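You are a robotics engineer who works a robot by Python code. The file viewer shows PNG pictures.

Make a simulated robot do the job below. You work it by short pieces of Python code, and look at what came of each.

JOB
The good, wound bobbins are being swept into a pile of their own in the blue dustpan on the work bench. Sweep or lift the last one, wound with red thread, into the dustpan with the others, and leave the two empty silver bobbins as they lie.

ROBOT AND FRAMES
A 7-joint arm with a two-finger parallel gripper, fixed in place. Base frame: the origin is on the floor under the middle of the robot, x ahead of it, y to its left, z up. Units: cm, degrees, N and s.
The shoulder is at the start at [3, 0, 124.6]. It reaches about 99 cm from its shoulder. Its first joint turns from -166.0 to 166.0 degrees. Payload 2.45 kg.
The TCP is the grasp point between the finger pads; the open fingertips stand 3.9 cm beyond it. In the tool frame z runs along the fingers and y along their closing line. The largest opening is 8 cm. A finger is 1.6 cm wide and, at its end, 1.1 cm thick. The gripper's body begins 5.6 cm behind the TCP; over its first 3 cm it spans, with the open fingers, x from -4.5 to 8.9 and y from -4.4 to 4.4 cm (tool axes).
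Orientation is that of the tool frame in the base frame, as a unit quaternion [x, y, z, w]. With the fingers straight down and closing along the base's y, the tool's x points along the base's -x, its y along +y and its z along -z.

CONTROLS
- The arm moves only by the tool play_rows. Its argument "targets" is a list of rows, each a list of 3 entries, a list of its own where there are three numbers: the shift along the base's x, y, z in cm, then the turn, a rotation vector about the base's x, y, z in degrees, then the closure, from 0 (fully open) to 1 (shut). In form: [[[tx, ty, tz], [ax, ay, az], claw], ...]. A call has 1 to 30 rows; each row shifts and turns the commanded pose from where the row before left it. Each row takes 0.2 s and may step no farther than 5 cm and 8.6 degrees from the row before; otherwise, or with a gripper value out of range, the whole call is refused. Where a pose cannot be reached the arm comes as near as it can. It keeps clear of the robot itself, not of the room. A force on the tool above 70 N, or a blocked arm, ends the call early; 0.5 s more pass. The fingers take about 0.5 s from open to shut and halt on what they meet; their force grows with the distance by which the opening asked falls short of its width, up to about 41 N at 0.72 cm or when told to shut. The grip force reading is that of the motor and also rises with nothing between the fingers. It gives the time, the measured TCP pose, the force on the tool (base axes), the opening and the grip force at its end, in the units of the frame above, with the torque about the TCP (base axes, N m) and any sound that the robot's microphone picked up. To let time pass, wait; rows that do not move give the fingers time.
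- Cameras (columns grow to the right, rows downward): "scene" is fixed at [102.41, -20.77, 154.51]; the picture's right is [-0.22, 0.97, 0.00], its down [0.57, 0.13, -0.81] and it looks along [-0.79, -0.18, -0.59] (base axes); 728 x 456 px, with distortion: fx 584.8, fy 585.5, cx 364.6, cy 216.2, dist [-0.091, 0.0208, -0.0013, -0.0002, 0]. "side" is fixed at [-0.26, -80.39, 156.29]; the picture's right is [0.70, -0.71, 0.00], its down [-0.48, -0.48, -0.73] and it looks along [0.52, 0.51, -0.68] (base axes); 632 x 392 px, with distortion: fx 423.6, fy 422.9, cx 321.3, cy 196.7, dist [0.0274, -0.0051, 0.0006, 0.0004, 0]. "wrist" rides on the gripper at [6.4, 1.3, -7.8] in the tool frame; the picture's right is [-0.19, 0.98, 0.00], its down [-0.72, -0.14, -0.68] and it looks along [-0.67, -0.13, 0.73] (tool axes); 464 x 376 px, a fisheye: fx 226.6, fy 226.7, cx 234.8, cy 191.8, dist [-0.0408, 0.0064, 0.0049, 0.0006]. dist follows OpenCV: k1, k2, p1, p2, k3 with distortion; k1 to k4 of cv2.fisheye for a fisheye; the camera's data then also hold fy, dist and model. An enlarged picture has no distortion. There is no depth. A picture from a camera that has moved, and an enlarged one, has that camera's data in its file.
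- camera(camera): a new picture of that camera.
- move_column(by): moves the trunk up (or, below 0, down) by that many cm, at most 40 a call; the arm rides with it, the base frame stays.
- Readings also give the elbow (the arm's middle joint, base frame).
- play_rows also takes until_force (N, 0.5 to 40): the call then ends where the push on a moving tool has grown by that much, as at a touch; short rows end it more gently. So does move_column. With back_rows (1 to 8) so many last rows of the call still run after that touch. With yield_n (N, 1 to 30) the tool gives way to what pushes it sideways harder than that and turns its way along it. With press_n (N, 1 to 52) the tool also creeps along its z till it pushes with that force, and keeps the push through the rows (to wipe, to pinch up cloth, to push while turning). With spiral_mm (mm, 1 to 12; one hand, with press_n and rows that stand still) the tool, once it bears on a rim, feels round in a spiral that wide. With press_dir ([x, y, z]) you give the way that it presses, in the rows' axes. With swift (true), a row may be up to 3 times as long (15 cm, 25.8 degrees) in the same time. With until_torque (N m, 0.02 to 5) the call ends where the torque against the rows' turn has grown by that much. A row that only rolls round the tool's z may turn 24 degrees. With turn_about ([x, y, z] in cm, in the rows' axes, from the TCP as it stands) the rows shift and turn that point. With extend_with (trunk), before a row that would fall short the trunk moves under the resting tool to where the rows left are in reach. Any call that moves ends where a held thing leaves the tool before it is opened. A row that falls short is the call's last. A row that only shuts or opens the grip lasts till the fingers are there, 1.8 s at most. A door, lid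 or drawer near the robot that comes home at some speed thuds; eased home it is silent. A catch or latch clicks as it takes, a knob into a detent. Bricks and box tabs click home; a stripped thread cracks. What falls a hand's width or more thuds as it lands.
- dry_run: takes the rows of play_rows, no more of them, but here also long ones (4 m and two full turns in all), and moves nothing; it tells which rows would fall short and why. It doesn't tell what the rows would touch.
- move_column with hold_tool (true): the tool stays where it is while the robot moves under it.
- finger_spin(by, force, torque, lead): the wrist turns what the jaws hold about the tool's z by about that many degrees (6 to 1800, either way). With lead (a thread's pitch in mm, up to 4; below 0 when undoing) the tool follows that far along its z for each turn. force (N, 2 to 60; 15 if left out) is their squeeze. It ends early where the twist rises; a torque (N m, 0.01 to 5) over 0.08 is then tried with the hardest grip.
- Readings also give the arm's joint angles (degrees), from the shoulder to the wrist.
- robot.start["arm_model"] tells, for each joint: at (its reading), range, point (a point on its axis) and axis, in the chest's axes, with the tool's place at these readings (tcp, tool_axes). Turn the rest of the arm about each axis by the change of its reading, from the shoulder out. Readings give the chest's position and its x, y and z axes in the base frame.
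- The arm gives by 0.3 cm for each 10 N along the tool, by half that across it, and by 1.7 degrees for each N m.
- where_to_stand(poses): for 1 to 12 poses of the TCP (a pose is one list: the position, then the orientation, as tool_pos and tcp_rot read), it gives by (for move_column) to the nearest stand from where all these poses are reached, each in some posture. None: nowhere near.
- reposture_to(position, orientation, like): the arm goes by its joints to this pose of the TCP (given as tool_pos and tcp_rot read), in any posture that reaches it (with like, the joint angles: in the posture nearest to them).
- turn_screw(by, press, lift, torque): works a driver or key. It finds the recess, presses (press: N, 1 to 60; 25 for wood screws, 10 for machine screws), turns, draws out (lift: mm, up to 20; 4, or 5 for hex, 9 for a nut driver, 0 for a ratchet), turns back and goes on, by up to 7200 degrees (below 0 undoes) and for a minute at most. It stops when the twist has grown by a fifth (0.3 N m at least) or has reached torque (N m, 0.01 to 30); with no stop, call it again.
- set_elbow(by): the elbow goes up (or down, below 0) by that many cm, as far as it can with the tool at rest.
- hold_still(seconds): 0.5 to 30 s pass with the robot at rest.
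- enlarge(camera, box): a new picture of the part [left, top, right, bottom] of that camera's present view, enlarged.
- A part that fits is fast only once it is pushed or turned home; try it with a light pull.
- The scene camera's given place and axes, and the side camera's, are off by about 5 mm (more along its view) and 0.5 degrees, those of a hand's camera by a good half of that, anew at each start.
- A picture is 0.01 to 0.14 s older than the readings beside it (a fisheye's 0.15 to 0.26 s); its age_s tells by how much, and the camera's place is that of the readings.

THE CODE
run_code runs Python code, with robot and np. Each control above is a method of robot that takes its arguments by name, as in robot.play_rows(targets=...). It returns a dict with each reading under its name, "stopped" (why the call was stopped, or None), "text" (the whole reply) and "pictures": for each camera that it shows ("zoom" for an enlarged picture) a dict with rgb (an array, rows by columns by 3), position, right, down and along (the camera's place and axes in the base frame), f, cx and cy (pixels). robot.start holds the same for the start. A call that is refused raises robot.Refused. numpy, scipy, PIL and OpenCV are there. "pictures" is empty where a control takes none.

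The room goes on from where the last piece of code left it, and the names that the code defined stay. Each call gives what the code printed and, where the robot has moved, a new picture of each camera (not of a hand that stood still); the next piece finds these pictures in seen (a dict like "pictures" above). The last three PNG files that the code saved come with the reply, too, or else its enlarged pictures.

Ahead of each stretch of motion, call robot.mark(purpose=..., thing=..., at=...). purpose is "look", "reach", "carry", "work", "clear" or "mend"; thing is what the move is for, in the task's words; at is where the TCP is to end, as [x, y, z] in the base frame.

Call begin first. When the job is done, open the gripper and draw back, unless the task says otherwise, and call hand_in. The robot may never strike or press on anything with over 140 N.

Request:
begin()

```text
The code runs in /workdir/runs/start0.
clock: 0.0
tool_pos: [50.02, -11.14, 120.33]
tcp_rot: [0.0, 1.0, -0.001, 0.0]
contact_force: [0.0, 0.9, 0.6]
moment: [0.01, 0.02, -0.03]
gripper_width: 8.01
finger_force: 0.1
joint angles: [13.4, 19.0, 0.1, 110.6, -0.1, 50.4, -13.2]
elbow: [19.63, -4.03, 161.56]
trunk travel left (down, up): [-27.4, 26.6]
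chest position: [-0.04, 0.04, 124.49]
chest axes: [[1.0, 0.0002, -0.0003], [-0.0002, 1.0, 0.0], [0.0003, 0.0, 1.0]]
at 0 s; pictures: scene, wrist, side
```

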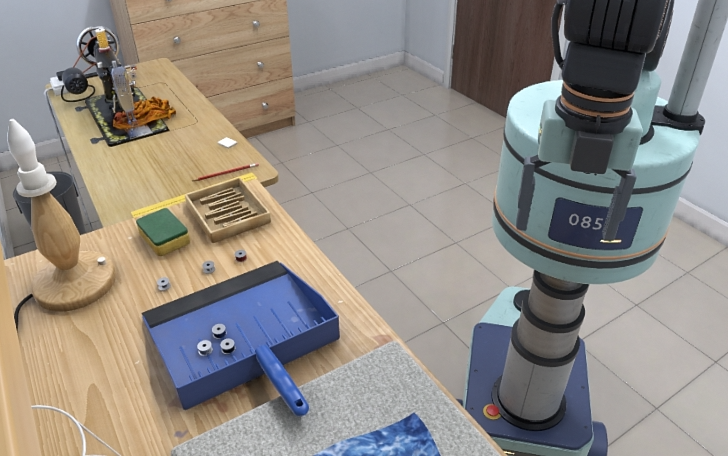

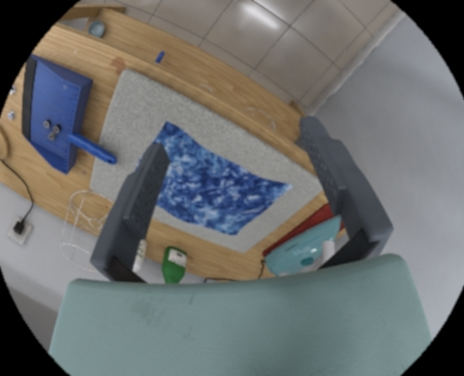

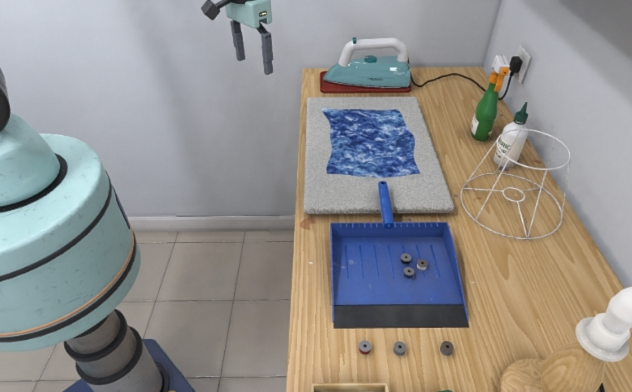

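```python
from PIL import Image
import cv2
def save(r,name):
    Image.fromarray(r['pictures']['zoom']['rgb']).save(name)
z1=robot.enlarge(camera='scene',box=[140,230,280,320]); save(z1,'z1.png')
z2=robot.enlarge(camera='side',box=[340,310,470,385]); save(z2,'z2.png')
z3=robot.enlarge(camera='scene',box=[130,250,350,420]); save(z3,'z3.png')
for z in (z1,z2,z3):
    p=z['pictures']['zoom']; print({k:(v if k!='rgb' else v.shape) for k,v in p.items()})
print(robot.start.keys()); print(robot.start['arm_model'])
for k,p in robot.start['pictures'].items(): print(k,{k:(v if k!='rgb' else v.shape) for k,v in p.items()})
```

```text
{'position': array([102.41, -20.77, 154.51]), 'right': array([-0.2232,  0.9748,  0.    ]), 'down': array([ 0.5747,  0.1316, -0.8077]), 'along': array([-0.7873, -0.1803, -0.5896]), 'f': 2892.0, 'cx': 1138.0, 'cy': -68.4, 'age_s': 0.042, 'rgb': (453, 728, 3)}
{'position': array([ -0.26, -80.39, 156.29]), 'right': array([ 0.7002, -0.7139,  0.    ]), 'down': array([-0.4849, -0.4756, -0.734 ]), 'along': array([ 0.524 ,  0.5139, -0.6792]), 'f': 2071.8, 'cx': -90.9, 'cy': -539.6, 'age_s': 0.044, 'rgb': (389, 632, 3)}
{'position': array([102.41, -20.77, 154.51]), 'right': array([-0.2232,  0.9748,  0.    ]), 'down': array([ 0.5747,  0.1316, -0.8077]), 'along': array([-0.7873, -0.1803, -0.5896]), 'f': 1511.4, 'cx': 694.0, 'cy': -87.4, 'age_s': 0.042, 'rgb': (453, 728, 3)}
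dict_keys(['stopped', 'text', 'clock', 'tool_pos', 'tcp_rot', 'contact_force', 'moment', 'gripper_width', 'finger_force', 'joint angles', 'elbow', 'trunk travel left (down, up)', 'chest position', 'chest axes', 'pictures', 'arm_model'])
{'at': [13.37, 18.97, 0.11, 110.64, -0.06, 50.38, -13.25], 'range': [[-164.0, 164.0], [-84.0, 118.0], [-147.0, 147.0], [2.0, 147.0], [-164.0, 164.0], [-115.0, 115.0], [-172.0, 172.0]], 'point': [[2.97, 0.0, -17.28], [2.96, 0.0, 0.03], [6.81, -0.91, 11.54], [19.42, -3.91, 37.11], [30.86, -6.6, 32.52], [49.95, -11.09, 16.29], [49.96, -11.09, 9.29]], 'axis': [[0.0003, 0.0, -1.0], [0.2313, 0.9729, 0.0001], [0.316, -0.0752, 0.9458], [0.2295, 0.9733, 0.0007], [0.7501, -0.1764, -0.6374], [0.2289, 0.9735, -0.0001], [0.0003, -0.0002, -1.0]], 'slides': [False, False, False, False, False, False, False], 'tcp': [49.96, -11.09, -4.08], 'tool_axes': [[-1.0, -0.0003, -0.0003], [-0.0003, 1.0, -0.0002], [0.0003, -0.0002, -1.0]]}
scene {'position': array([102.41, -20.77, 154.51]), 'right': array([-0.2232,  0.9748,  0.    ]), 'down': array([ 0.5747,  0.1316, -0.8077]), 'along': array([-0.7873, -0.1803, -0.5896]), 'f': 584.8, 'cx': 364.6, 'cy': 216.2, 'fy': 585.5, 'dist': array([-0.091 ,  0.0208, -0.0013, -0.0002,  0.    ]), 'model': 'radial', 'age_s': 0.042, 'rgb': (456, 728, 3)}
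wrist {'position': array([ 43.64,  -9.82, 128.25]), 'right': array([ 1.928e-01,  9.812e-01, -8.000e-04]), 'down': array([ 0.7172, -0.1404,  0.6825]), 'along': array([ 0.6696, -0.1322, -0.7308]), 'f': 226.6, 'cx': 234.8, 'cy': 191.8, 'fy': 226.7, 'dist': array([-0.0408,  0.0064,  0.0049,  0.0006]), 'model': 'fisheye', 'age_s': 0.225, 'rgb': (376, 464, 3)}
side {'position': array([ -0.26, -80.39, 156.29]), 'right': array([ 0.7002, -0.7139,  0.    ]), 'down': array([-0.4849, -0.4756, -0.734 ]), 'along': array([ 0.524 ,  0.5139, -0.6792]), 'f': 423.6, 'cx': 321.3, 'cy': 196.7, 'fy': 422.9, 'dist': array([ 0.0274, -0.0051,  0.0006,  0.0004,  0.    ]), 'model': 'radial', 'age_s': 0.044, 'rgb': (392, 632, 3)}
at 0 s; pictures: z1.png, z2.png, z3.png
```

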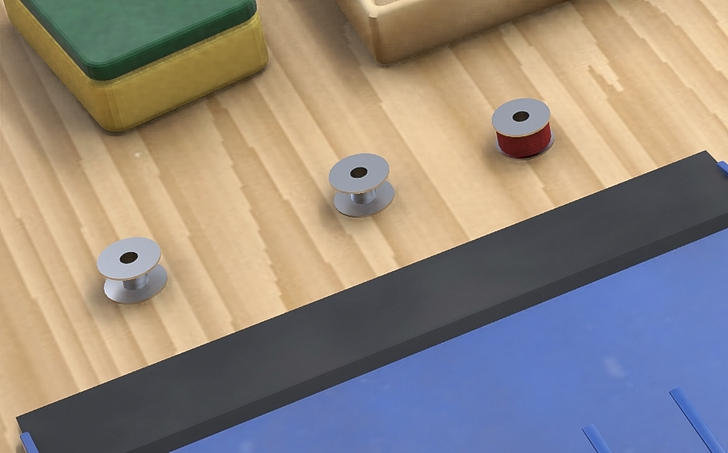

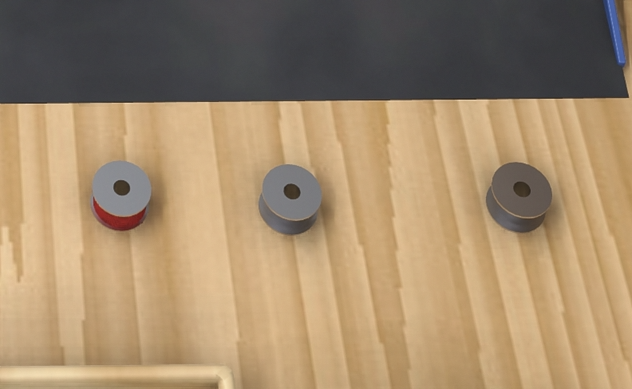

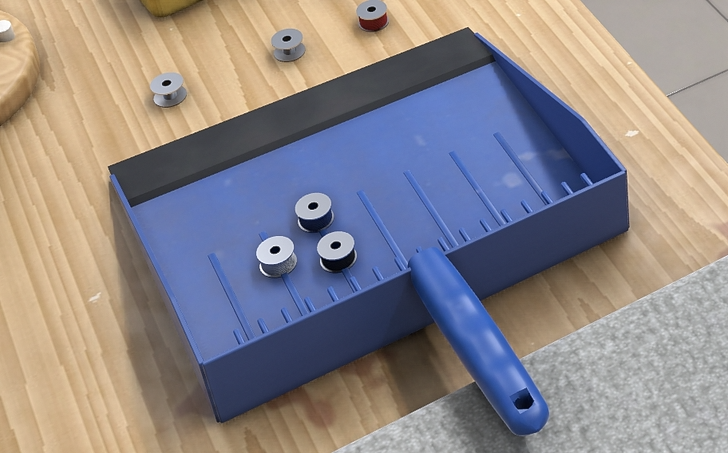

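```python
z4=robot.enlarge(camera='side',box=[320,210,480,335]); save(z4,'z4.png')
z5=robot.enlarge(camera='scene',box=[0,100,290,330]); save(z5,'z5.png')
def ray(p,u,v):
    d=p['along']+p['right']*(u-p['cx'])/p['f']+p['down']*(v-p['cy'])/p['f']
    return np.array(p['position']),d/np.linalg.norm(d)
def tri(*rs):
    A=np.zeros((3,3));b=np.zeros(3)
    for o,d in rs:
        M=np.eye(3)-np.outer(d,d);A+=M;b+=M@o
    x=np.linalg.solve(A,b)
    return x.round(2),[round(float(np.linalg.norm(np.cross(x-o,d))),2) for o,d in rs]
def onz(r,z):
    o,d=r; return (o+d*(z-o[2])/d[2]).round(2)
P=lambda z:z['pictures']['zoom']
for n,a,b in [('red',(521,116.5),(121.5,187.5)),('s1',(359,172.5),(291.5,191)),('s2',(129,258),(521.5,189)),('lip corner far',(17,417),(628,97))]:
    print(n,tri(ray(P(z1),*a),ray(P(z2),*b)))
print({k:(v if k!='rgb' else v.shape) for k,v in P(z4).items()})
```

```text
red (array([ 30.32, -60.21,  88.54]), [0.43, 0.43])
s1 (array([ 34.36, -64.54,  88.52]), [0.42, 0.42])
s2 (array([ 40.03, -70.22,  88.48]), [0.43, 0.43])
lip corner far (array([ 46.56, -70.88,  87.33]), [0.44, 0.44])
{'position': array([ -0.26, -80.39, 156.29]), 'right': array([ 0.7002, -0.7139,  0.    ]), 'down': array([-0.4849, -0.4756, -0.734 ]), 'along': array([ 0.524 ,  0.5139, -0.6792]), 'f': 1322.0, 'cx': 71.3, 'cy': -41.4, 'age_s': 0.044, 'rgb': (389, 632, 3)}
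at 0 s; pictures: z4.png, z5.png
```

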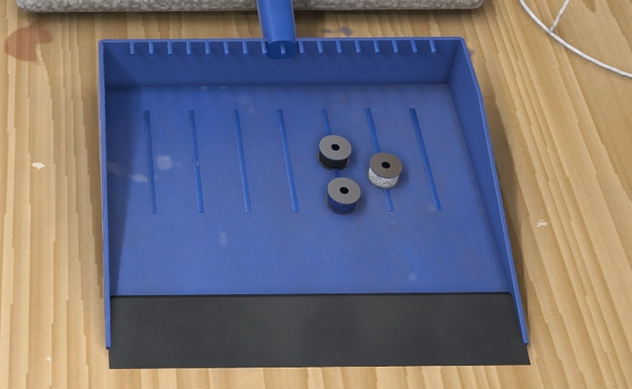

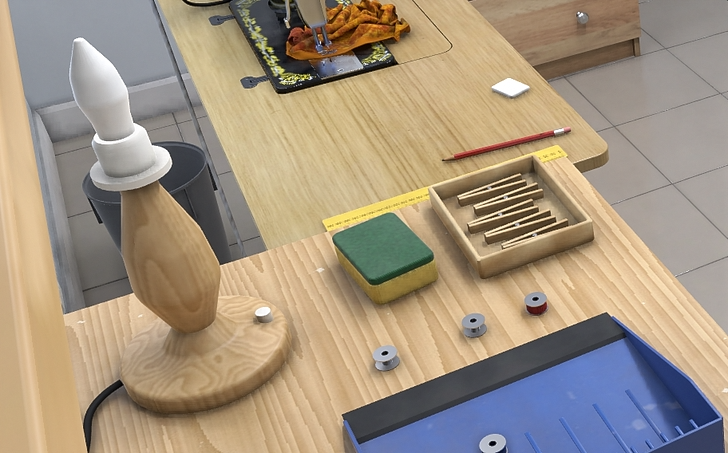

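```python
for n,a,b in [('blue',(313,205.5),(343.5,190)),('black',(336,245),(335.5,147.5)),('white',(275,249.5),(385.5,165)),
 ('back corner near top',(626,171),(100,41)),('back corner far top',(203,363),(464,38)),('lip near',(469,27),(108,368)),('lip far',(108,167),(530,364)),
 ('lipin near',(494,62),(111,296)),('lipin far',(131,207),(510,292))]:
    print(n,tri(ray(P(z3),*a),ray(P(z4),*b)))
for n,a in [('tray corner',(482,279)),('tray corner2',(594,240)),('sponge corner',(379,304)),('sponge c2',(437,279)),('lamp base',(205,360))]:
    print(n,onz(ray(P(z5),*a),87.3))
print('tray top corner',tri(ray(P(z5),479,261),ray(P(z2),231,367)))
# diameter
print(59/P(z1)['f']*np.dot(np.array([30.32,-60.21,88.54])-P(z1)['position'],P(z1)['along']), 59/P(z2)['f']*np.dot(np.array([30.32,-60.21,88.54])-P(z2)['position'],P(z2)['along']))
zz=robot.enlarge(camera='scene',box=[490,130,660,260]); save(zz,'z6.png')
zs=robot.enlarge(camera='side',box=[200,0,310,85]); save(zs,'z7.png')
```

```text
blue (array([ 48.15, -56.36,  88.94]), [0.44, 0.44])
black (array([ 50.62, -53.9 ,  88.87]), [0.48, 0.48])
white (array([ 51.68, -57.09,  88.89]), [0.45, 0.45])
back corner near top (array([ 44.59, -38.44,  92.18]), [0.5, 0.5])
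back corner far top (array([ 61.77, -55.7 ,  92.1 ]), [0.55, 0.55])
lip near (array([ 29.42, -53.65,  87.42]), [0.44, 0.44])
lip far (array([ 46.61, -70.85,  87.33]), [0.44, 0.44])
lipin near (array([ 32.84, -50.65,  87.8 ]), [0.45, 0.45])
lipin far (array([ 49.67, -67.53,  87.79]), [0.51, 0.51])
tray corner [ 27.05 -66.8   87.3 ]
tray corner2 [ 18.68 -58.46  87.3 ]
sponge corner [ 32.68 -74.62  87.3 ]
sponge c2 [ 28.02 -71.04  87.3 ]
lamp base [ 43.09 -85.74  87.3 ]
tray top corner (array([ 27.49, -67.02,  89.71]), [0.47, 0.47])
2.096487088174274 2.0620731238536534
at 0 s; pictures: z6.png, z7.png
```

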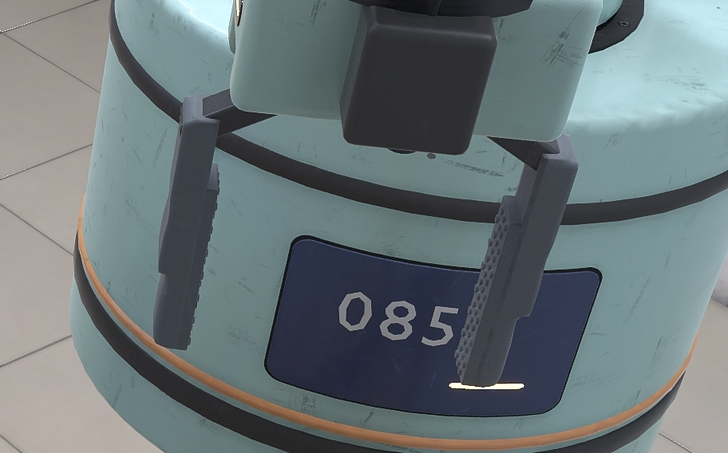

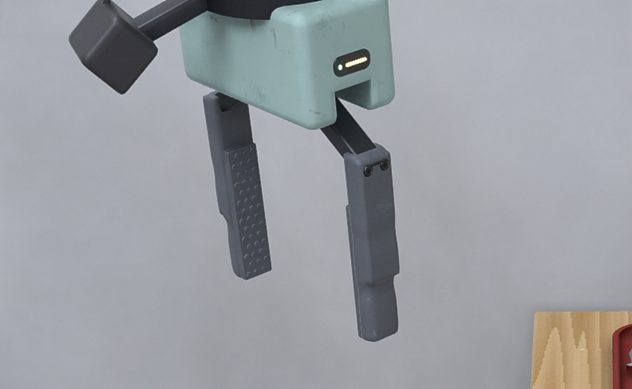

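```python
from scipy.spatial.transform import Rotation as R
def proj(p,X):
    d=np.array(X)-p['position']; z=d@p['along']
    return np.array([p['cx']+p['f']*(d@p['right'])/z,p['cy']+p['f']*(d@p['down'])/z]).round(1)
for s in (-1,1):
    X=[50.02,-11.14+s*4.55,116.43]
    print(s,proj(P(zz),X),proj(P(zs),X))
print(tri(ray(P(zz),172,341),ray(P(zs),378,331)),tri(ray(P(zz),478,378),ray(P(zs),252,270)))
def pose(r): return np.array(r['tool_pos'],float),R.from_quat(r['tcp_rot'])
cmd_p,cmd_R=pose(robot.start)
Rg=R.from_euler('z',-45,degrees=True)*R.from_quat([0,1,0,0])
def ease(n):
    t=np.linspace(0,1,n+1); return 3*t**2-2*t**3
def rows_line(p0,R0,p1,R1,c0,c1,n):
    s=ease(n); rv=(R1*R0.inv()).as_rotvec(degrees=True)
    return [[list(map(float,(np.array(p1)-p0)*(s[i+1]-s[i]))),list(map(float,rv*(s[i+1]-s[i]))),float(c1)] for i in range(n)]
hover=np.array([30.32,-60.21,97.5])
rows=rows_line(cmd_p,cmd_R,hover,Rg,0,0.5,19)
print(max(np.linalg.norm(r[0]) for r in rows))
print(robot.dry_run(targets=rows+[[[0,0,-6],[0,0,0],0.5],[[0,0,6],[0,0,0],0.5],[[17,7,0],[0,0,0],0.5],[[0,0,-6],[0,0,0],0.5]])['text'])
```

```text
-1 [161.6 341.6] [373.1 320.1]
1 [464.9 381.8] [246.9 257.4]
(array([ 49.98, -15.61, 116.15]), [0.36, 0.36]) (array([ 49.95,  -6.47, 116.16]), [0.45, 0.45])
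4.542761337127552
every row is in reach
at 0 s; pictures: scene, wrist, side
```

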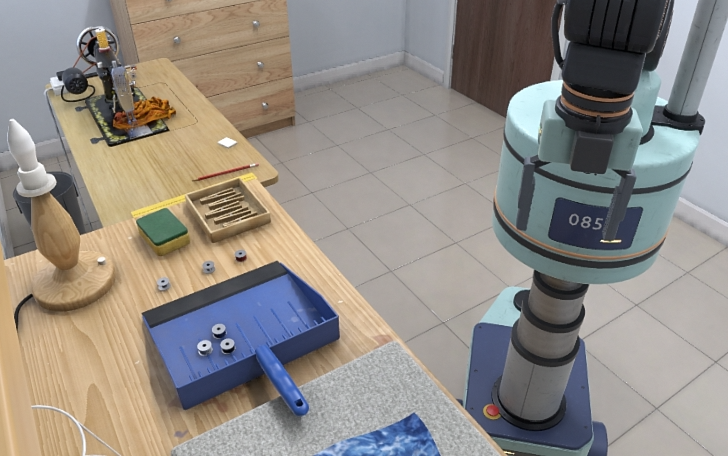

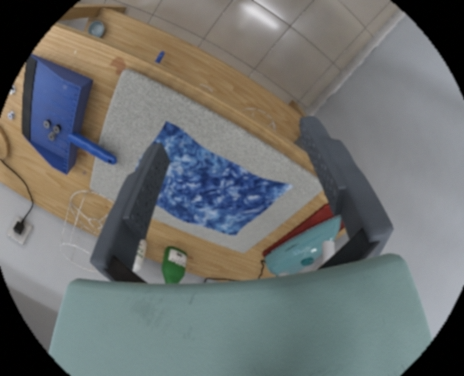

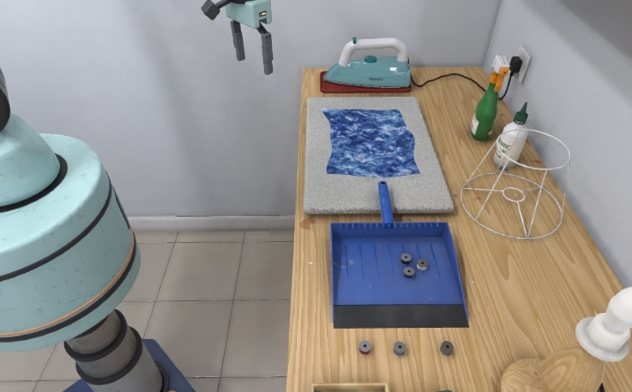

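```python
robot.mark(purpose='reach',thing='bobbin wound with red thread',at=[30.3,-60.2,92.6])
r=robot.play_rows(targets=rows); print(r['text'])
cmd_p,cmd_R=hover.copy(),Rg
a=robot.enlarge(camera='scene',box=[165,175,305,275]); save(a,'a.png')
b=robot.enlarge(camera='side',box=[310,280,430,365]); save(b,'b.png')
c=robot.enlarge(camera='wrist',box=[160,50,320,180]); save(c,'c.png')
for z in (a,b,c): print({k:(v if k!='rgb' else v.shape) for k,v in P(z).items()})
```

```text
clock: 4.2
tool_pos: [30.5, -60.22, 97.65]
tcp_rot: [0.382, 0.924, 0.002, -0.001]
contact_force: [0.0, -0.1, -0.2]
moment: [-0.01, 0.01, 0.0]
gripper_width: 4.01
finger_force: 0.0
joint angles: [59.2, 60.0, -10.9, 75.6, 13.4, 45.8, -29.3]
elbow: [21.28, -32.22, 141.37]
joints allow a turn about the tool's z of: [230.0, -180.0]
trunk travel left (down, up): [-27.4, 26.6]
chest position: [-0.05, 0.01, 124.49]
chest axes: [[1.0, 0.0003, -0.0002], [-0.0003, 1.0, 0.0002], [0.0002, -0.0002, 1.0]]
{'position': array([102.41, -20.77, 154.51]), 'right': array([-0.2232,  0.9748,  0.    ]), 'down': array([ 0.5747,  0.1316, -0.8077]), 'along': array([-0.7873, -0.1803, -0.5896]), 'f': 2626.3, 'cx': 951.2, 'cy': 186.1, 'age_s': 0.05, 'rgb': (453, 728, 3)}
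{'position': array([ -0.26, -80.39, 156.29]), 'right': array([ 0.7002, -0.7139,  0.    ]), 'down': array([-0.4849, -0.4756, -0.734 ]), 'along': array([ 0.524 ,  0.5139, -0.6792]), 'f': 1950.2, 'cx': 92.5, 'cy': -382.8, 'age_s': 0.052, 'rgb': (389, 632, 3)}
{'position': array([ 26.74, -54.68, 105.47]), 'right': array([0.8295, 0.5584, 0.0034]), 'down': array([ 0.4088, -0.6114,  0.6775]), 'along': array([ 0.3804, -0.5607, -0.7355]), 'f': 524.4, 'cx': 214.8, 'cy': 452.4, 'age_s': 0.233, 'rgb': (464, 464, 3)}
at 4 s; pictures: scene, wrist, side, a.png, b.png, c.png
```

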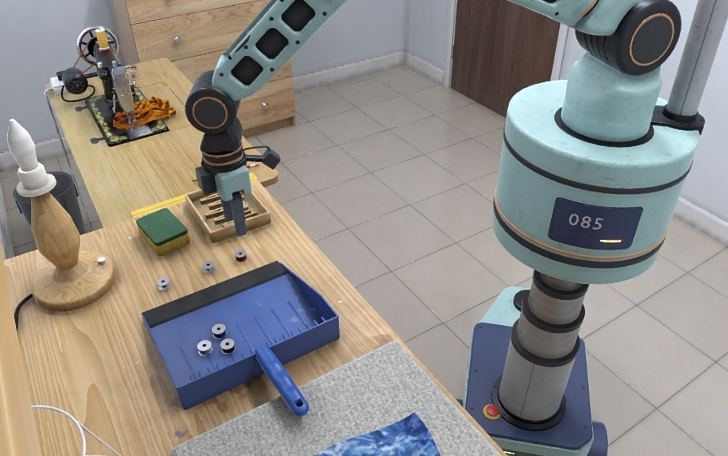

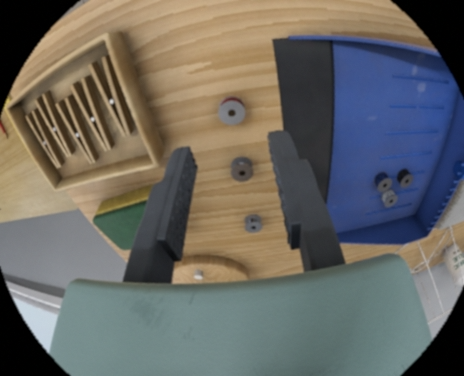

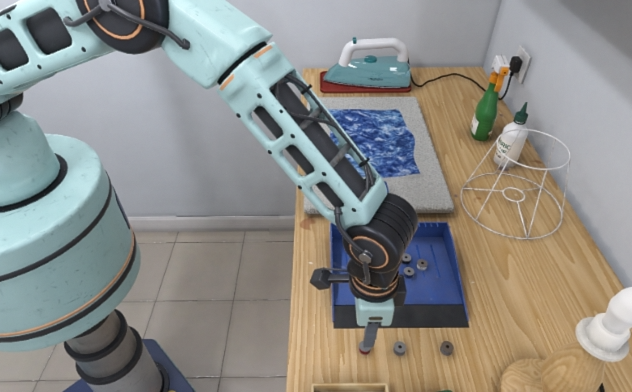

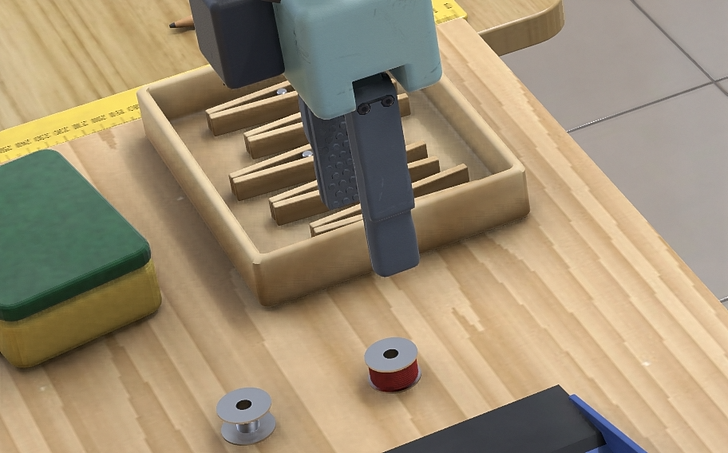

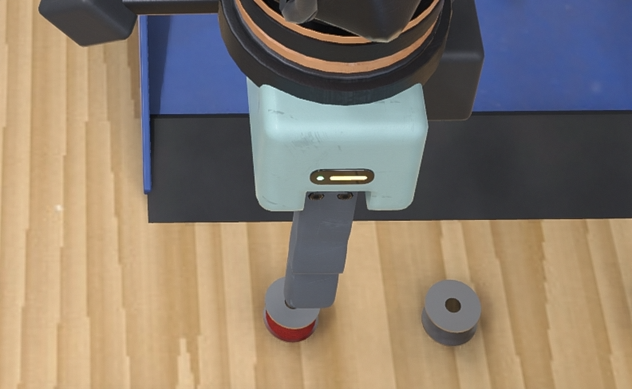

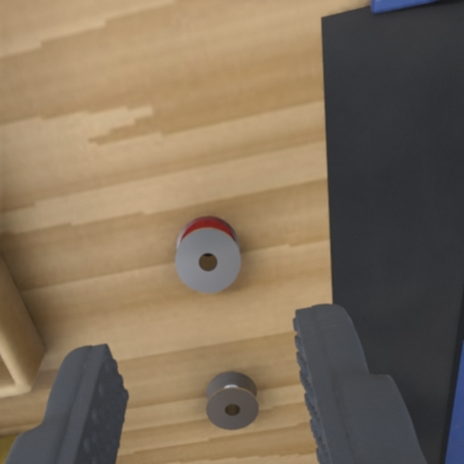

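```python
rw=ray(P(c),208,262)
for z in (88.3,88.55,88.8,89.1): print(z,onz(rw,z),onz(ray(P(c),232,410),z), 65.5/P(c)['f']*np.dot(onz(rw,z)-P(c)['position'],P(c)['along']))
print(tri(rw,ray(P(a),390.5,353.5)),tri(rw,ray(P(z2),121.5,187.5)),tri(rw,ray(P(a),390.5,353.5),ray(P(z2),121.5,187.5)))
p,Rm=pose(r)
for L in (3.9,4.4,4.9):
    print('L',L)
    for s in (-1,1):
        for yy in (2.0,3.1):
            pts=[p+Rm.apply([x,s*yy,L]) for x in (-0.8,0.8)]
            print('  ',s,yy,'scene',[proj(P(a),X).tolist() for X in pts],'side',[proj(P(b),X).tolist() for X in pts],'wrist',[proj(P(c),X).tolist() for X in pts])
d=robot.enlarge(camera='wrist',box=[340,110,450,220]); save(d,'d.png')
e=robot.enlarge(camera='scene',box=[180,305,300,380]); save(e,'e.png')
```

```text
88.3 [ 30.61 -60.73  88.3 ] [ 34.88 -65.39  88.3 ] 2.1849468516399693
88.55 [ 30.55 -60.64  88.55] [ 34.76 -65.24  88.55] 2.152826121281465
88.8 [ 30.5  -60.56  88.8 ] [ 34.64 -65.08  88.8 ] 2.1218808686117474
89.1 [ 30.43 -60.45  89.1 ] [ 34.5  -64.89  89.1 ] 2.0832909515636926
(array([ 30.38, -60.11,  88.9 ]), [0.39, 0.39]) (array([ 30.52, -60.61,  88.61]), [0.03, 0.03]) (array([ 30.38, -60.33,  88.69]), [0.27, 0.56, 0.3])
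L 3.9
   -1 2.0 scene [[321.1, 233.6], [360.5, 220.1]] side [[322.1, 274.3], [275.9, 274.7]] wrist [[146.6, 370.9], [128.3, 317.2]]
   -1 3.1 scene [[310.6, 219.1], [349.8, 205.8]] side [[325.2, 304.1], [278.5, 304.5]] wrist [[107.1, 377.5], [85.8, 325.0]]
   1 2.0 scene [[360.6, 288.3], [400.8, 274.0]] side [[311.3, 171.5], [267.1, 171.9]] wrist [[297.3, 345.5], [291.3, 287.4]]
   1 3.1 scene [[371.9, 303.8], [412.3, 289.4]] side [[308.5, 144.7], [264.8, 145.1]] wrist [[340.8, 338.1], [338.6, 278.7]]
L 4.4
   -1 2.0 scene [[323.0, 244.0], [362.3, 230.5]] side [[320.9, 281.5], [274.9, 281.9]] wrist [[148.3, 360.5], [130.7, 307.5]]
   -1 3.1 scene [[312.5, 229.4], [351.6, 216.1]] side [[324.0, 311.3], [277.5, 311.7]] wrist [[109.8, 367.1], [89.3, 315.2]]
   1 2.0 scene [[362.5, 298.8], [402.5, 284.5]] side [[310.2, 178.9], [266.2, 179.3]] wrist [[295.1, 335.4], [289.1, 278.1]]
   1 3.1 scene [[373.7, 314.4], [414.0, 299.9]] side [[307.4, 152.2], [263.9, 152.5]] wrist [[337.4, 328.1], [334.9, 269.6]]
L 4.9
   -1 2.0 scene [[324.9, 254.3], [364.0, 240.8]] side [[319.7, 288.6], [274.0, 289.0]] wrist [[149.9, 350.6], [133.0, 298.3]]
   -1 3.1 scene [[314.4, 239.7], [353.3, 226.4]] side [[322.7, 318.3], [276.5, 318.8]] wrist [[112.4, 357.2], [92.6, 305.9]]
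   1 2.0 scene [[364.3, 309.2], [404.2, 294.9]] side [[309.1, 186.3], [265.3, 186.6]] wrist [[293.0, 325.8], [287.0, 269.4]]
   1 3.1 scene [[375.5, 324.9], [415.7, 310.4]] side [[306.4, 159.6], [263.0, 159.9]] wrist [[334.2, 318.6], [331.5, 261.0]]
at 4 s; pictures: d.png, e.png
```

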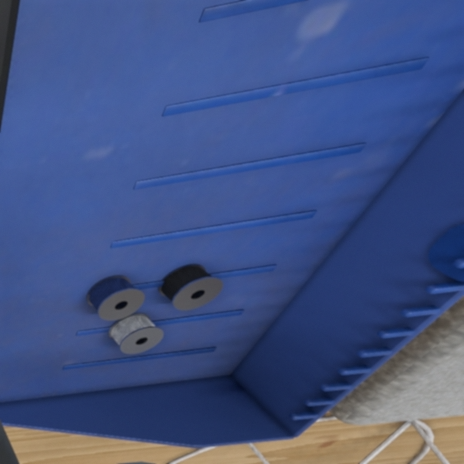

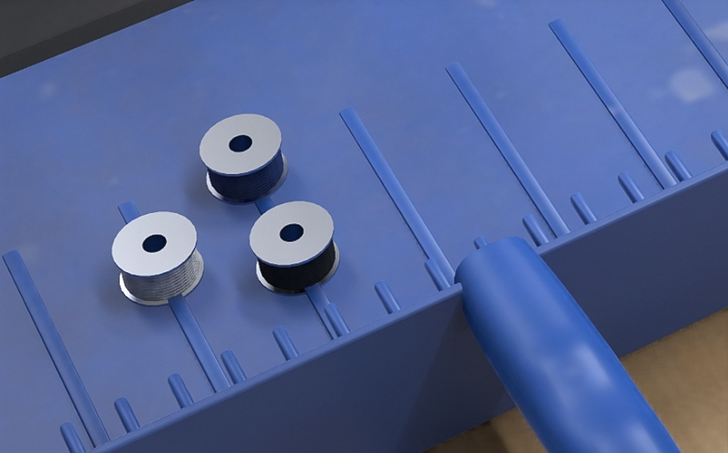

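```python
def fray(p,u,v):
    K=np.array([[p['f'],0,p['cx']],[0,p['fy'],p['cy']],[0,0,1]])
    n=cv2.fisheye.undistortPoints(np.array([[[u,v]]],float),K,np.array(p['dist'],float))[0,0]
    d=p['along']+p['right']*n[0]+p['down']*n[1]
    return np.array(p['position']),d/np.linalg.norm(d)
w0=robot.start['pictures']['wrist']; w1=robot.camera(camera='wrist')['pictures']['wrist']
ims=[cv2.resize(w['rgb'][100:290,80:400],None,fx=4,fy=4,interpolation=cv2.INTER_CUBIC) for w in (w0,w1)]
Image.fromarray(ims[0]).save('w0.png');Image.fromarray(ims[1]).save('w1.png')
f=robot.enlarge(camera='scene',box=[180,165,300,245]); save(f,'f.png')
```

```text
at 4 s; pictures: w0.png, w1.png, f.png
```

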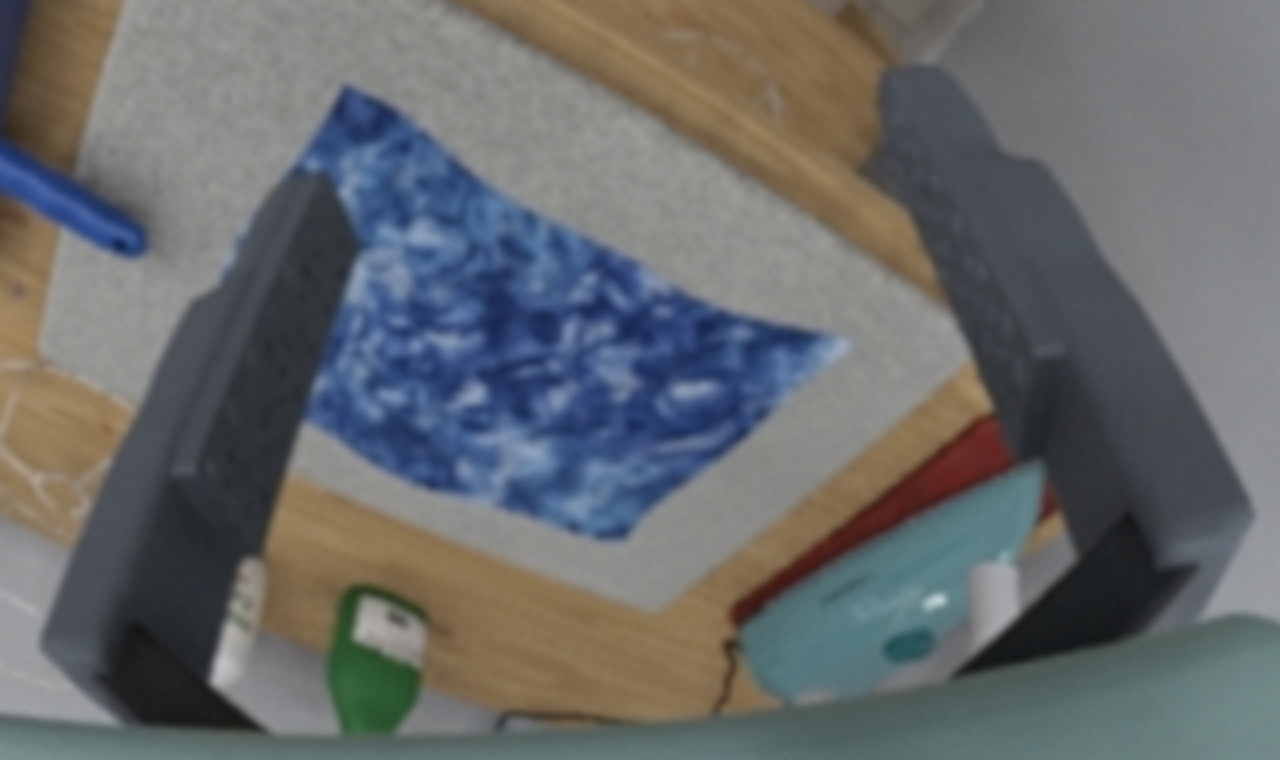

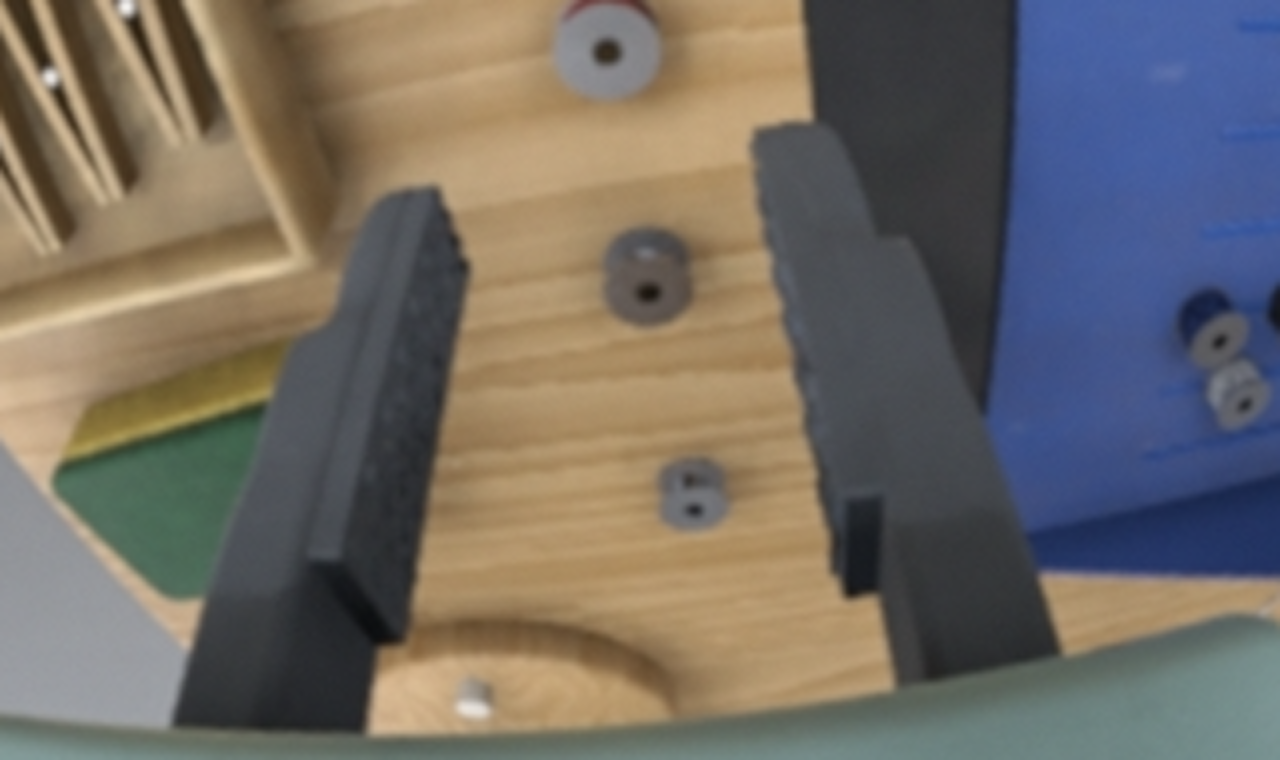

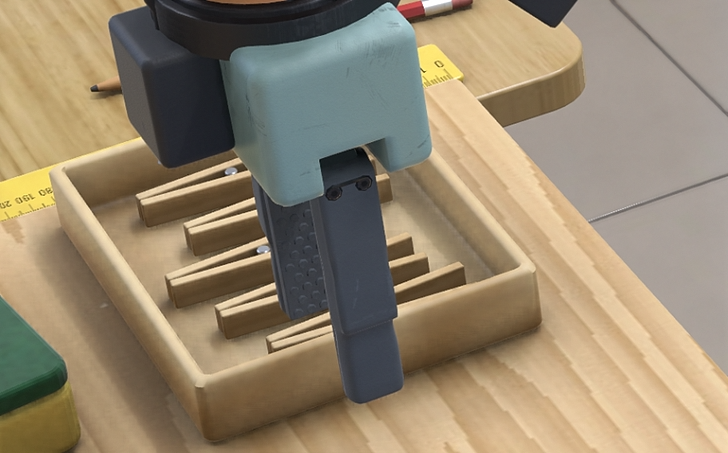

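```python
def toolpt(w,rd,u,v,x=0.75):
    o,d=fray(w,80+(u+.5)/4-.5,100+(v+.5)/4-.5)
    p,Rm=pose(rd); o=Rm.inv().apply(o-p); d=Rm.inv().apply(d)
    return (o+d*(x-o[0])/d[0]).round(2)
for x in (0.75,1.0):
  print('x',x)
  print('open tip',toolpt(w0,robot.start,325,171,x),toolpt(w0,robot.start,884,72,x),'pad top',toolpt(w0,robot.start,192,470,x),toolpt(w0,robot.start,1035,352,x))
  print('half tip',toolpt(w1,r,437,187,x),toolpt(w1,r,755,130,x),'pad top',toolpt(w1,r,337,556,x),toolpt(w1,r,845,495,x))
print('far',toolpt(w0,robot.start,360,245,-.75),toolpt(w0,robot.start,862,170,-.75),toolpt(w1,r,468,265,-.75),toolpt(w1,r,402,642,-.75),toolpt(w1,r,843,596,-.75))
```

```text
x 0.75
open tip [ 0.75 -4.34  3.54] [0.75 3.98 3.55] pad top [ 0.75 -4.33 -2.37] [ 0.75  4.   -2.34]
half tip [ 0.75 -2.45  2.88] [0.75 1.98 2.92] pad top [ 0.75 -2.45 -3.3 ] [ 0.75  2.   -3.27]
x 1.0
open tip [ 1.   -4.09  3.03] [1.   3.86 3.04] pad top [ 1.   -4.08 -2.62] [ 1.    3.88 -2.59]
half tip [ 1.   -2.29  2.43] [1.   1.95 2.46] pad top [ 1.   -2.29 -3.49] [ 1.    1.97 -3.46]
far [-0.75 -4.34  3.65] [-0.75  3.54  3.4 ] [-0.75 -2.47  3.04] [-0.75 -2.41 -3.32] [-0.75  1.98 -3.3 ]
at 4 s; pictures: none, as the robot has not moved
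```

```python
robot.mark(purpose='reach',thing='bobbin wound with red thread',at=[30.45,-60.2,90.7])
tgt=cmd_p+[-0.06,0,-6.5]
r2=robot.play_rows(targets=rows_line(cmd_p,cmd_R,tgt,Rg,0.5,0.57,6),until_force=4); print(r2['text'])
cmd_p=tgt
a2=robot.enlarge(camera='scene',box=[180,205,300,285]); save(a2,'a.png')
b2=robot.enlarge(camera='side',box=[315,305,420,375]); save(b2,'b.png')
c2=robot.enlarge(camera='wrist',box=[160,70,320,210]); save(c2,'c.png')
for z in (a2,b2,c2): print({k:(v if k!='rgb' else v.shape) for k,v in P(z).items()})
```

```text
clock: 7.3
tool_pos: [30.27, -60.45, 91.08]
tcp_rot: [0.382, 0.924, 0.002, -0.001]
contact_force: [-0.2, -0.6, 0.6]
moment: [0.02, 0.01, -0.01]
gripper_width: 3.39
finger_force: 0.0
joint angles: [60.0, 66.9, -9.9, 72.7, 13.9, 41.8, -29.6]
elbow: [21.93, -33.83, 136.77]
joints allow a turn about the tool's z of: [230.0, -180.0]
trunk travel left (down, up): [-27.4, 26.6]
chest position: [-0.04, 0.01, 124.49]
chest axes: [[1.0, -0.0001, -0.0003], [0.0001, 1.0, 0.0002], [0.0003, -0.0002, 1.0]]
{'position': array([102.41, -20.77, 154.51]), 'right': array([-0.2232,  0.9748,  0.    ]), 'down': array([ 0.5747,  0.1316, -0.8077]), 'along': array([-0.7873, -0.1803, -0.5896]), 'f': 3281.4, 'cx': 1068.8, 'cy': 63.0, 'age_s': 0.027, 'rgb': (453, 728, 3)}
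{'position': array([ -0.26, -80.39, 156.29]), 'right': array([ 0.7002, -0.7139,  0.    ]), 'down': array([-0.4849, -0.4756, -0.734 ]), 'along': array([ 0.524 ,  0.5139, -0.6792]), 'f': 2371.0, 'cx': 58.4, 'cy': -605.0, 'age_s': 0.029, 'rgb': (389, 632, 3)}
{'position': array([ 26.52, -54.82,  98.86]), 'right': array([0.8295, 0.5585, 0.0018]), 'down': array([ 0.4096, -0.6105,  0.6778]), 'along': array([ 0.3797, -0.5615, -0.7352]), 'f': 551.5, 'cx': 214.9, 'cy': 386.2, 'age_s': 0.244, 'rgb': (464, 464, 3)}
at 7 s; pictures: scene, wrist, side, a.png, b.png, c.png
```

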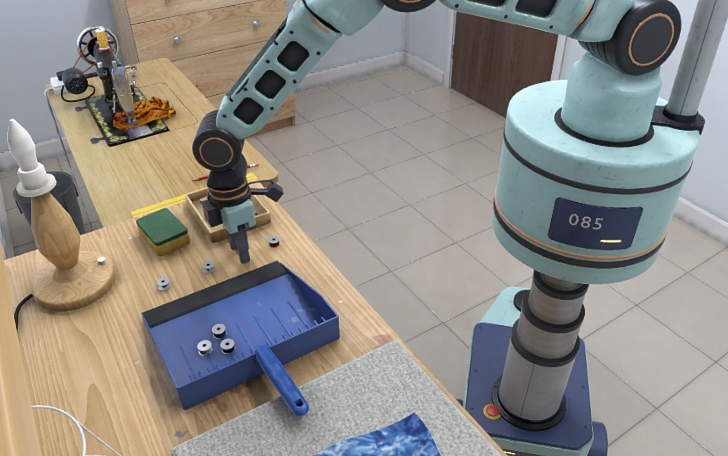

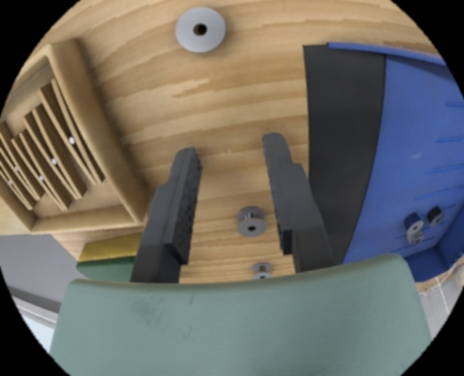

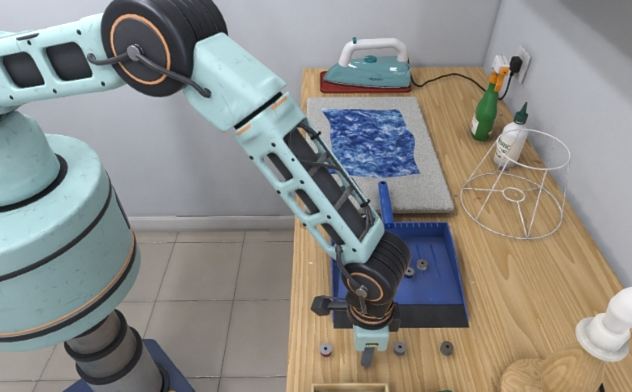

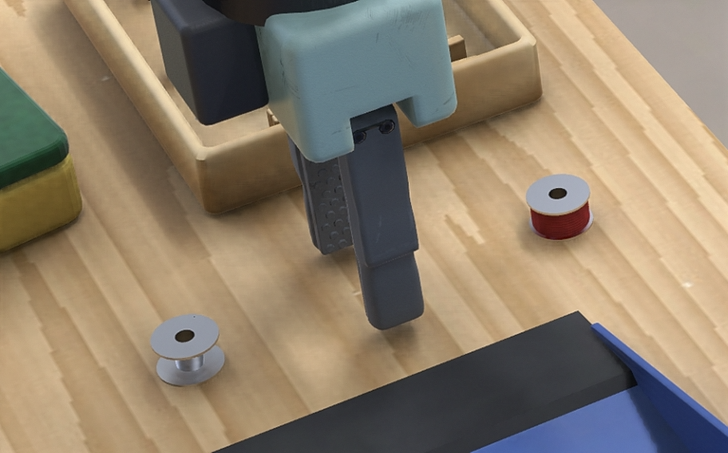

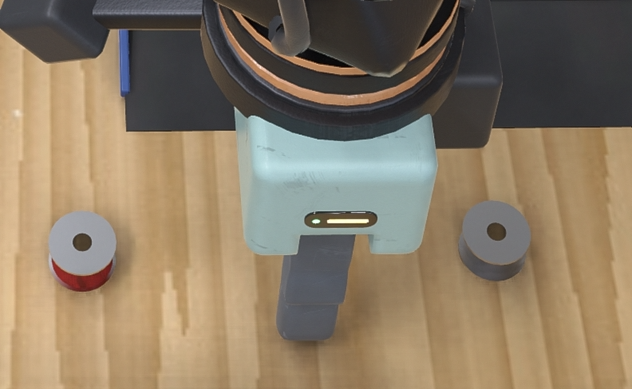

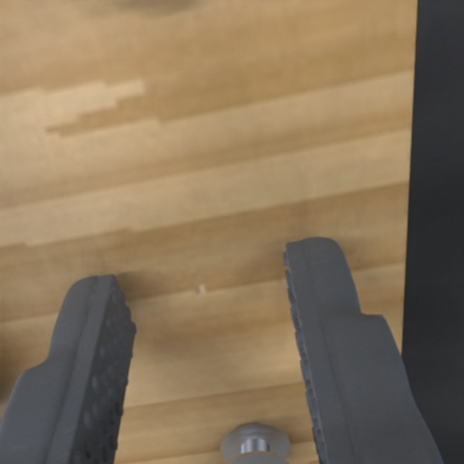

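```python
w2=robot.camera(camera='wrist')['pictures']['wrist']
c3=robot.enlarge(camera='wrist',box=[160,0,250,70]); save(c3,'c.png')
a3=robot.enlarge(camera='scene',box=[140,215,300,315]); save(a3,'a.png')
print(tri(ray(P(a2),557.5,193),ray(P(b2),82,242)))
print('s1',tri(ray(P(a2),184.5,336),ray(P(b2),496,231.5)))
for z in (88.4,88.65,88.9): print(onz(fray(w2,200,29.5),z))
# wrist stereo of table features
print('lip? wood mark',tri(ray(P(c),152,112),ray(P(c2),145,87)),tri(ray(P(c),89,141),ray(P(c2),46,130)))
print('s1 wrist',tri(ray(P(c),232,410),fray(w2,251.5,227)))
print({k:(v if k!='rgb' else v.shape) for k,v in P(c3).items()})
p,Rm=pose(r2)
for L in (2.6,2.9):
    for s in (-1,1):
        pts=[p+Rm.apply([x,s*2.9,L]) for x in (-0.8,0.8)]
        print(L,s,'scene',[proj(P(a2),X).tolist() for X in pts],'side',[proj(P(b2),X).tolist() for X in pts])
```

```text
(array([ 25.28, -55.78,  88.59]), [0.42, 0.42])
s1 (array([ 34.35, -64.55,  88.53]), [0.42, 0.42])
[ 25.34 -55.73  88.4 ]
[ 25.37 -55.71  88.65]
[ 25.4  -55.68  88.9 ]
lip? wood mark (array([ 27.1 , -58.7 ,  84.81]), [0.09, 0.09]) (array([ 25.69, -60.43,  85.73]), [0.02, 0.02])
s1 wrist (array([ 35.02, -65.37,  88.19]), [0.13, 0.13])
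{'position': array([ 26.52, -54.82,  98.86]), 'right': array([0.8295, 0.5585, 0.0018]), 'down': array([ 0.4096, -0.6105,  0.6778]), 'along': array([ 0.3797, -0.5615, -0.7352]), 'f': 710.8, 'cx': 372.9, 'cy': 893.9, 'age_s': 0.244, 'rgb': (464, 464, 3)}
2.6 -1 scene [[290.6, 234.6], [337.9, 217.7]] side [[327.4, 322.3], [273.5, 322.8]]
2.6 1 scene [[360.6, 335.4], [409.3, 317.1]] side [[310.1, 143.5], [259.1, 144.0]]
2.9 -1 scene [[292.0, 241.9], [339.2, 225.0]] side [[326.6, 327.0], [272.8, 327.5]]
2.9 1 scene [[361.9, 342.8], [410.5, 324.5]] side [[309.3, 148.5], [258.6, 148.9]]
at 7 s; pictures: c.png, a.png
```

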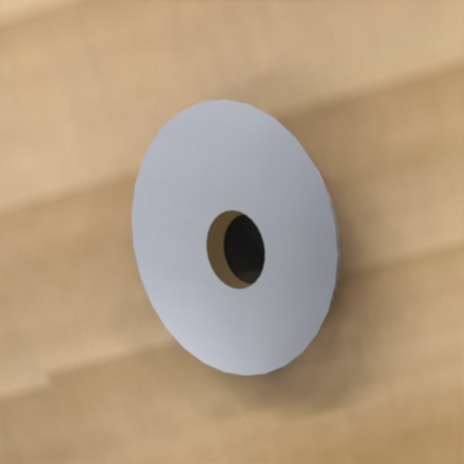

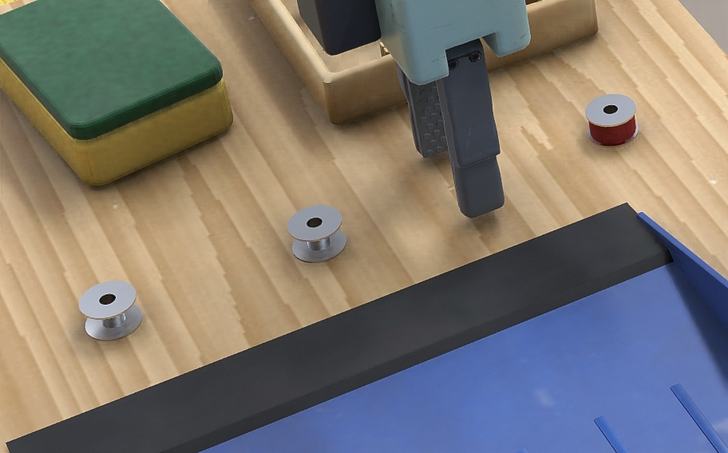

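```python
V=np.array([1,1,0])/2**.5; U=np.array([1,-1,0])/2**.5
for yo in (2.6,2.8,3.0):
    o1,d1=ray(P(a2),400,323); o2,d2=ray(P(b2),306.5,340)
    print(yo,tri((o1-yo*V,d1),(o2+yo*V,d2)))
# inner bottom edge of far finger in scene
for yi,yo in ((1.85,2.8),(1.85,2.95)):
    o1,d1=ray(P(a2),323,254); o2,d2=ray(P(b2),333,340)
    print('same finger',tri((o1+yi*V-0.75*U,d1),(o2+yo*V-0.75*U,d2)))
for z in (88.2,88.6): print(onz(ray(P(c3),235.5,249.5),z))
# flange diameter against height, both wrist views
e3=[(222,99),(132,215),(247,376),(338,255),(160,131),(310,335)]
for z in (88.0,88.3,88.6,88.9):
    pts=np.array([onz(ray(P(c3),*q),z)[:2] for q in e3[:4]])
    A=np.c_[2*pts,np.ones(len(pts))]; s=np.linalg.lstsq(A,(pts**2).sum(1),rcond=None)[0]
    print(z,s[:2].round(2),2*np.sqrt(s[2]+s[0]**2+s[1]**2))
print('lip corner wrist stereo',tri(ray(P(c),321,17),fray(w2,303,45)))
```

```text
2.6 (array([ 29.81, -60.58,  87.87]), [0.45, 0.45])
2.8 (array([ 29.88, -60.54,  88.1 ]), [0.4, 0.4])
3.0 (array([ 29.96, -60.51,  88.32]), [0.34, 0.34])
same finger (array([ 29.93, -60.51,  87.98]), [0.44, 0.44])
same finger (array([ 30.01, -60.44,  88.06]), [0.42, 0.42])
[ 25.32 -55.74  88.2 ]
[ 25.36 -55.7   88.6 ]
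88.0 [ 25.31 -55.76] 2.303486364517435
88.3 [ 25.34 -55.73] 2.238154928648745
88.6 [ 25.38 -55.71] 2.1771269019434945
88.9 [ 25.41 -55.68] 2.1166411950441404
lip corner wrist stereo (array([ 29.34, -53.82,  89.  ]), [0.11, 0.11])
at 7 s; pictures: none, as the robot has not moved
```

```python
tgt=np.array([25.52,-55.55,90.5])
robot.mark(purpose='reach',thing='bobbin wound with red thread',at=tgt.tolist())
def bez(pts,n):
    pts=[np.array(q,float) for q in pts]; out=[]
    for t in ease(n):
        q=pts
        while len(q)>1: q=[(1-t)*q[i]+t*q[i+1] for i in range(len(q)-1)]
        out.append(q[0])
    return np.array(out)
def rows_path(path,cl): return [[d.tolist(),[0,0,0],cl] for d in np.diff(path,axis=0)]
path=bez([cmd_p,(cmd_p+tgt)/2+[0,0,1.2],tgt+[0,0,2.0],tgt],8)
r3=robot.play_rows(targets=rows_path(path,0.57),until_force=4); print(r3['text'])
cmd_p=tgt
a4=robot.enlarge(camera='scene',box=[210,195,330,275]); save(a4,'a.png')
b4=robot.enlarge(camera='side',box=[275,310,380,380]); save(b4,'b.png')
c4=robot.enlarge(camera='wrist',box=[160,70,320,210]); save(c4,'c.png')
```

```text
clock: 10.8
tool_pos: [25.49, -55.51, 90.59]
tcp_rot: [0.382, 0.924, 0.002, -0.001]
contact_force: [0.7, -0.5, 0.0]
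moment: [0.0, 0.03, -0.03]
gripper_width: 3.39
finger_force: 0.1
joint angles: [62.1, 61.0, -8.5, 88.3, 14.3, 32.0, -33.5]
elbow: [19.94, -33.24, 140.66]
joints allow a turn about the tool's z of: [240.0, -190.0]
trunk travel left (down, up): [-27.4, 26.6]
chest position: [-0.04, 0.02, 124.49]
chest axes: [[1.0, -0.0001, -0.0002], [0.0001, 1.0, 0.0002], [0.0002, -0.0002, 1.0]]
at 11 s; pictures: scene, wrist, side, a.png, b.png, c.png
```

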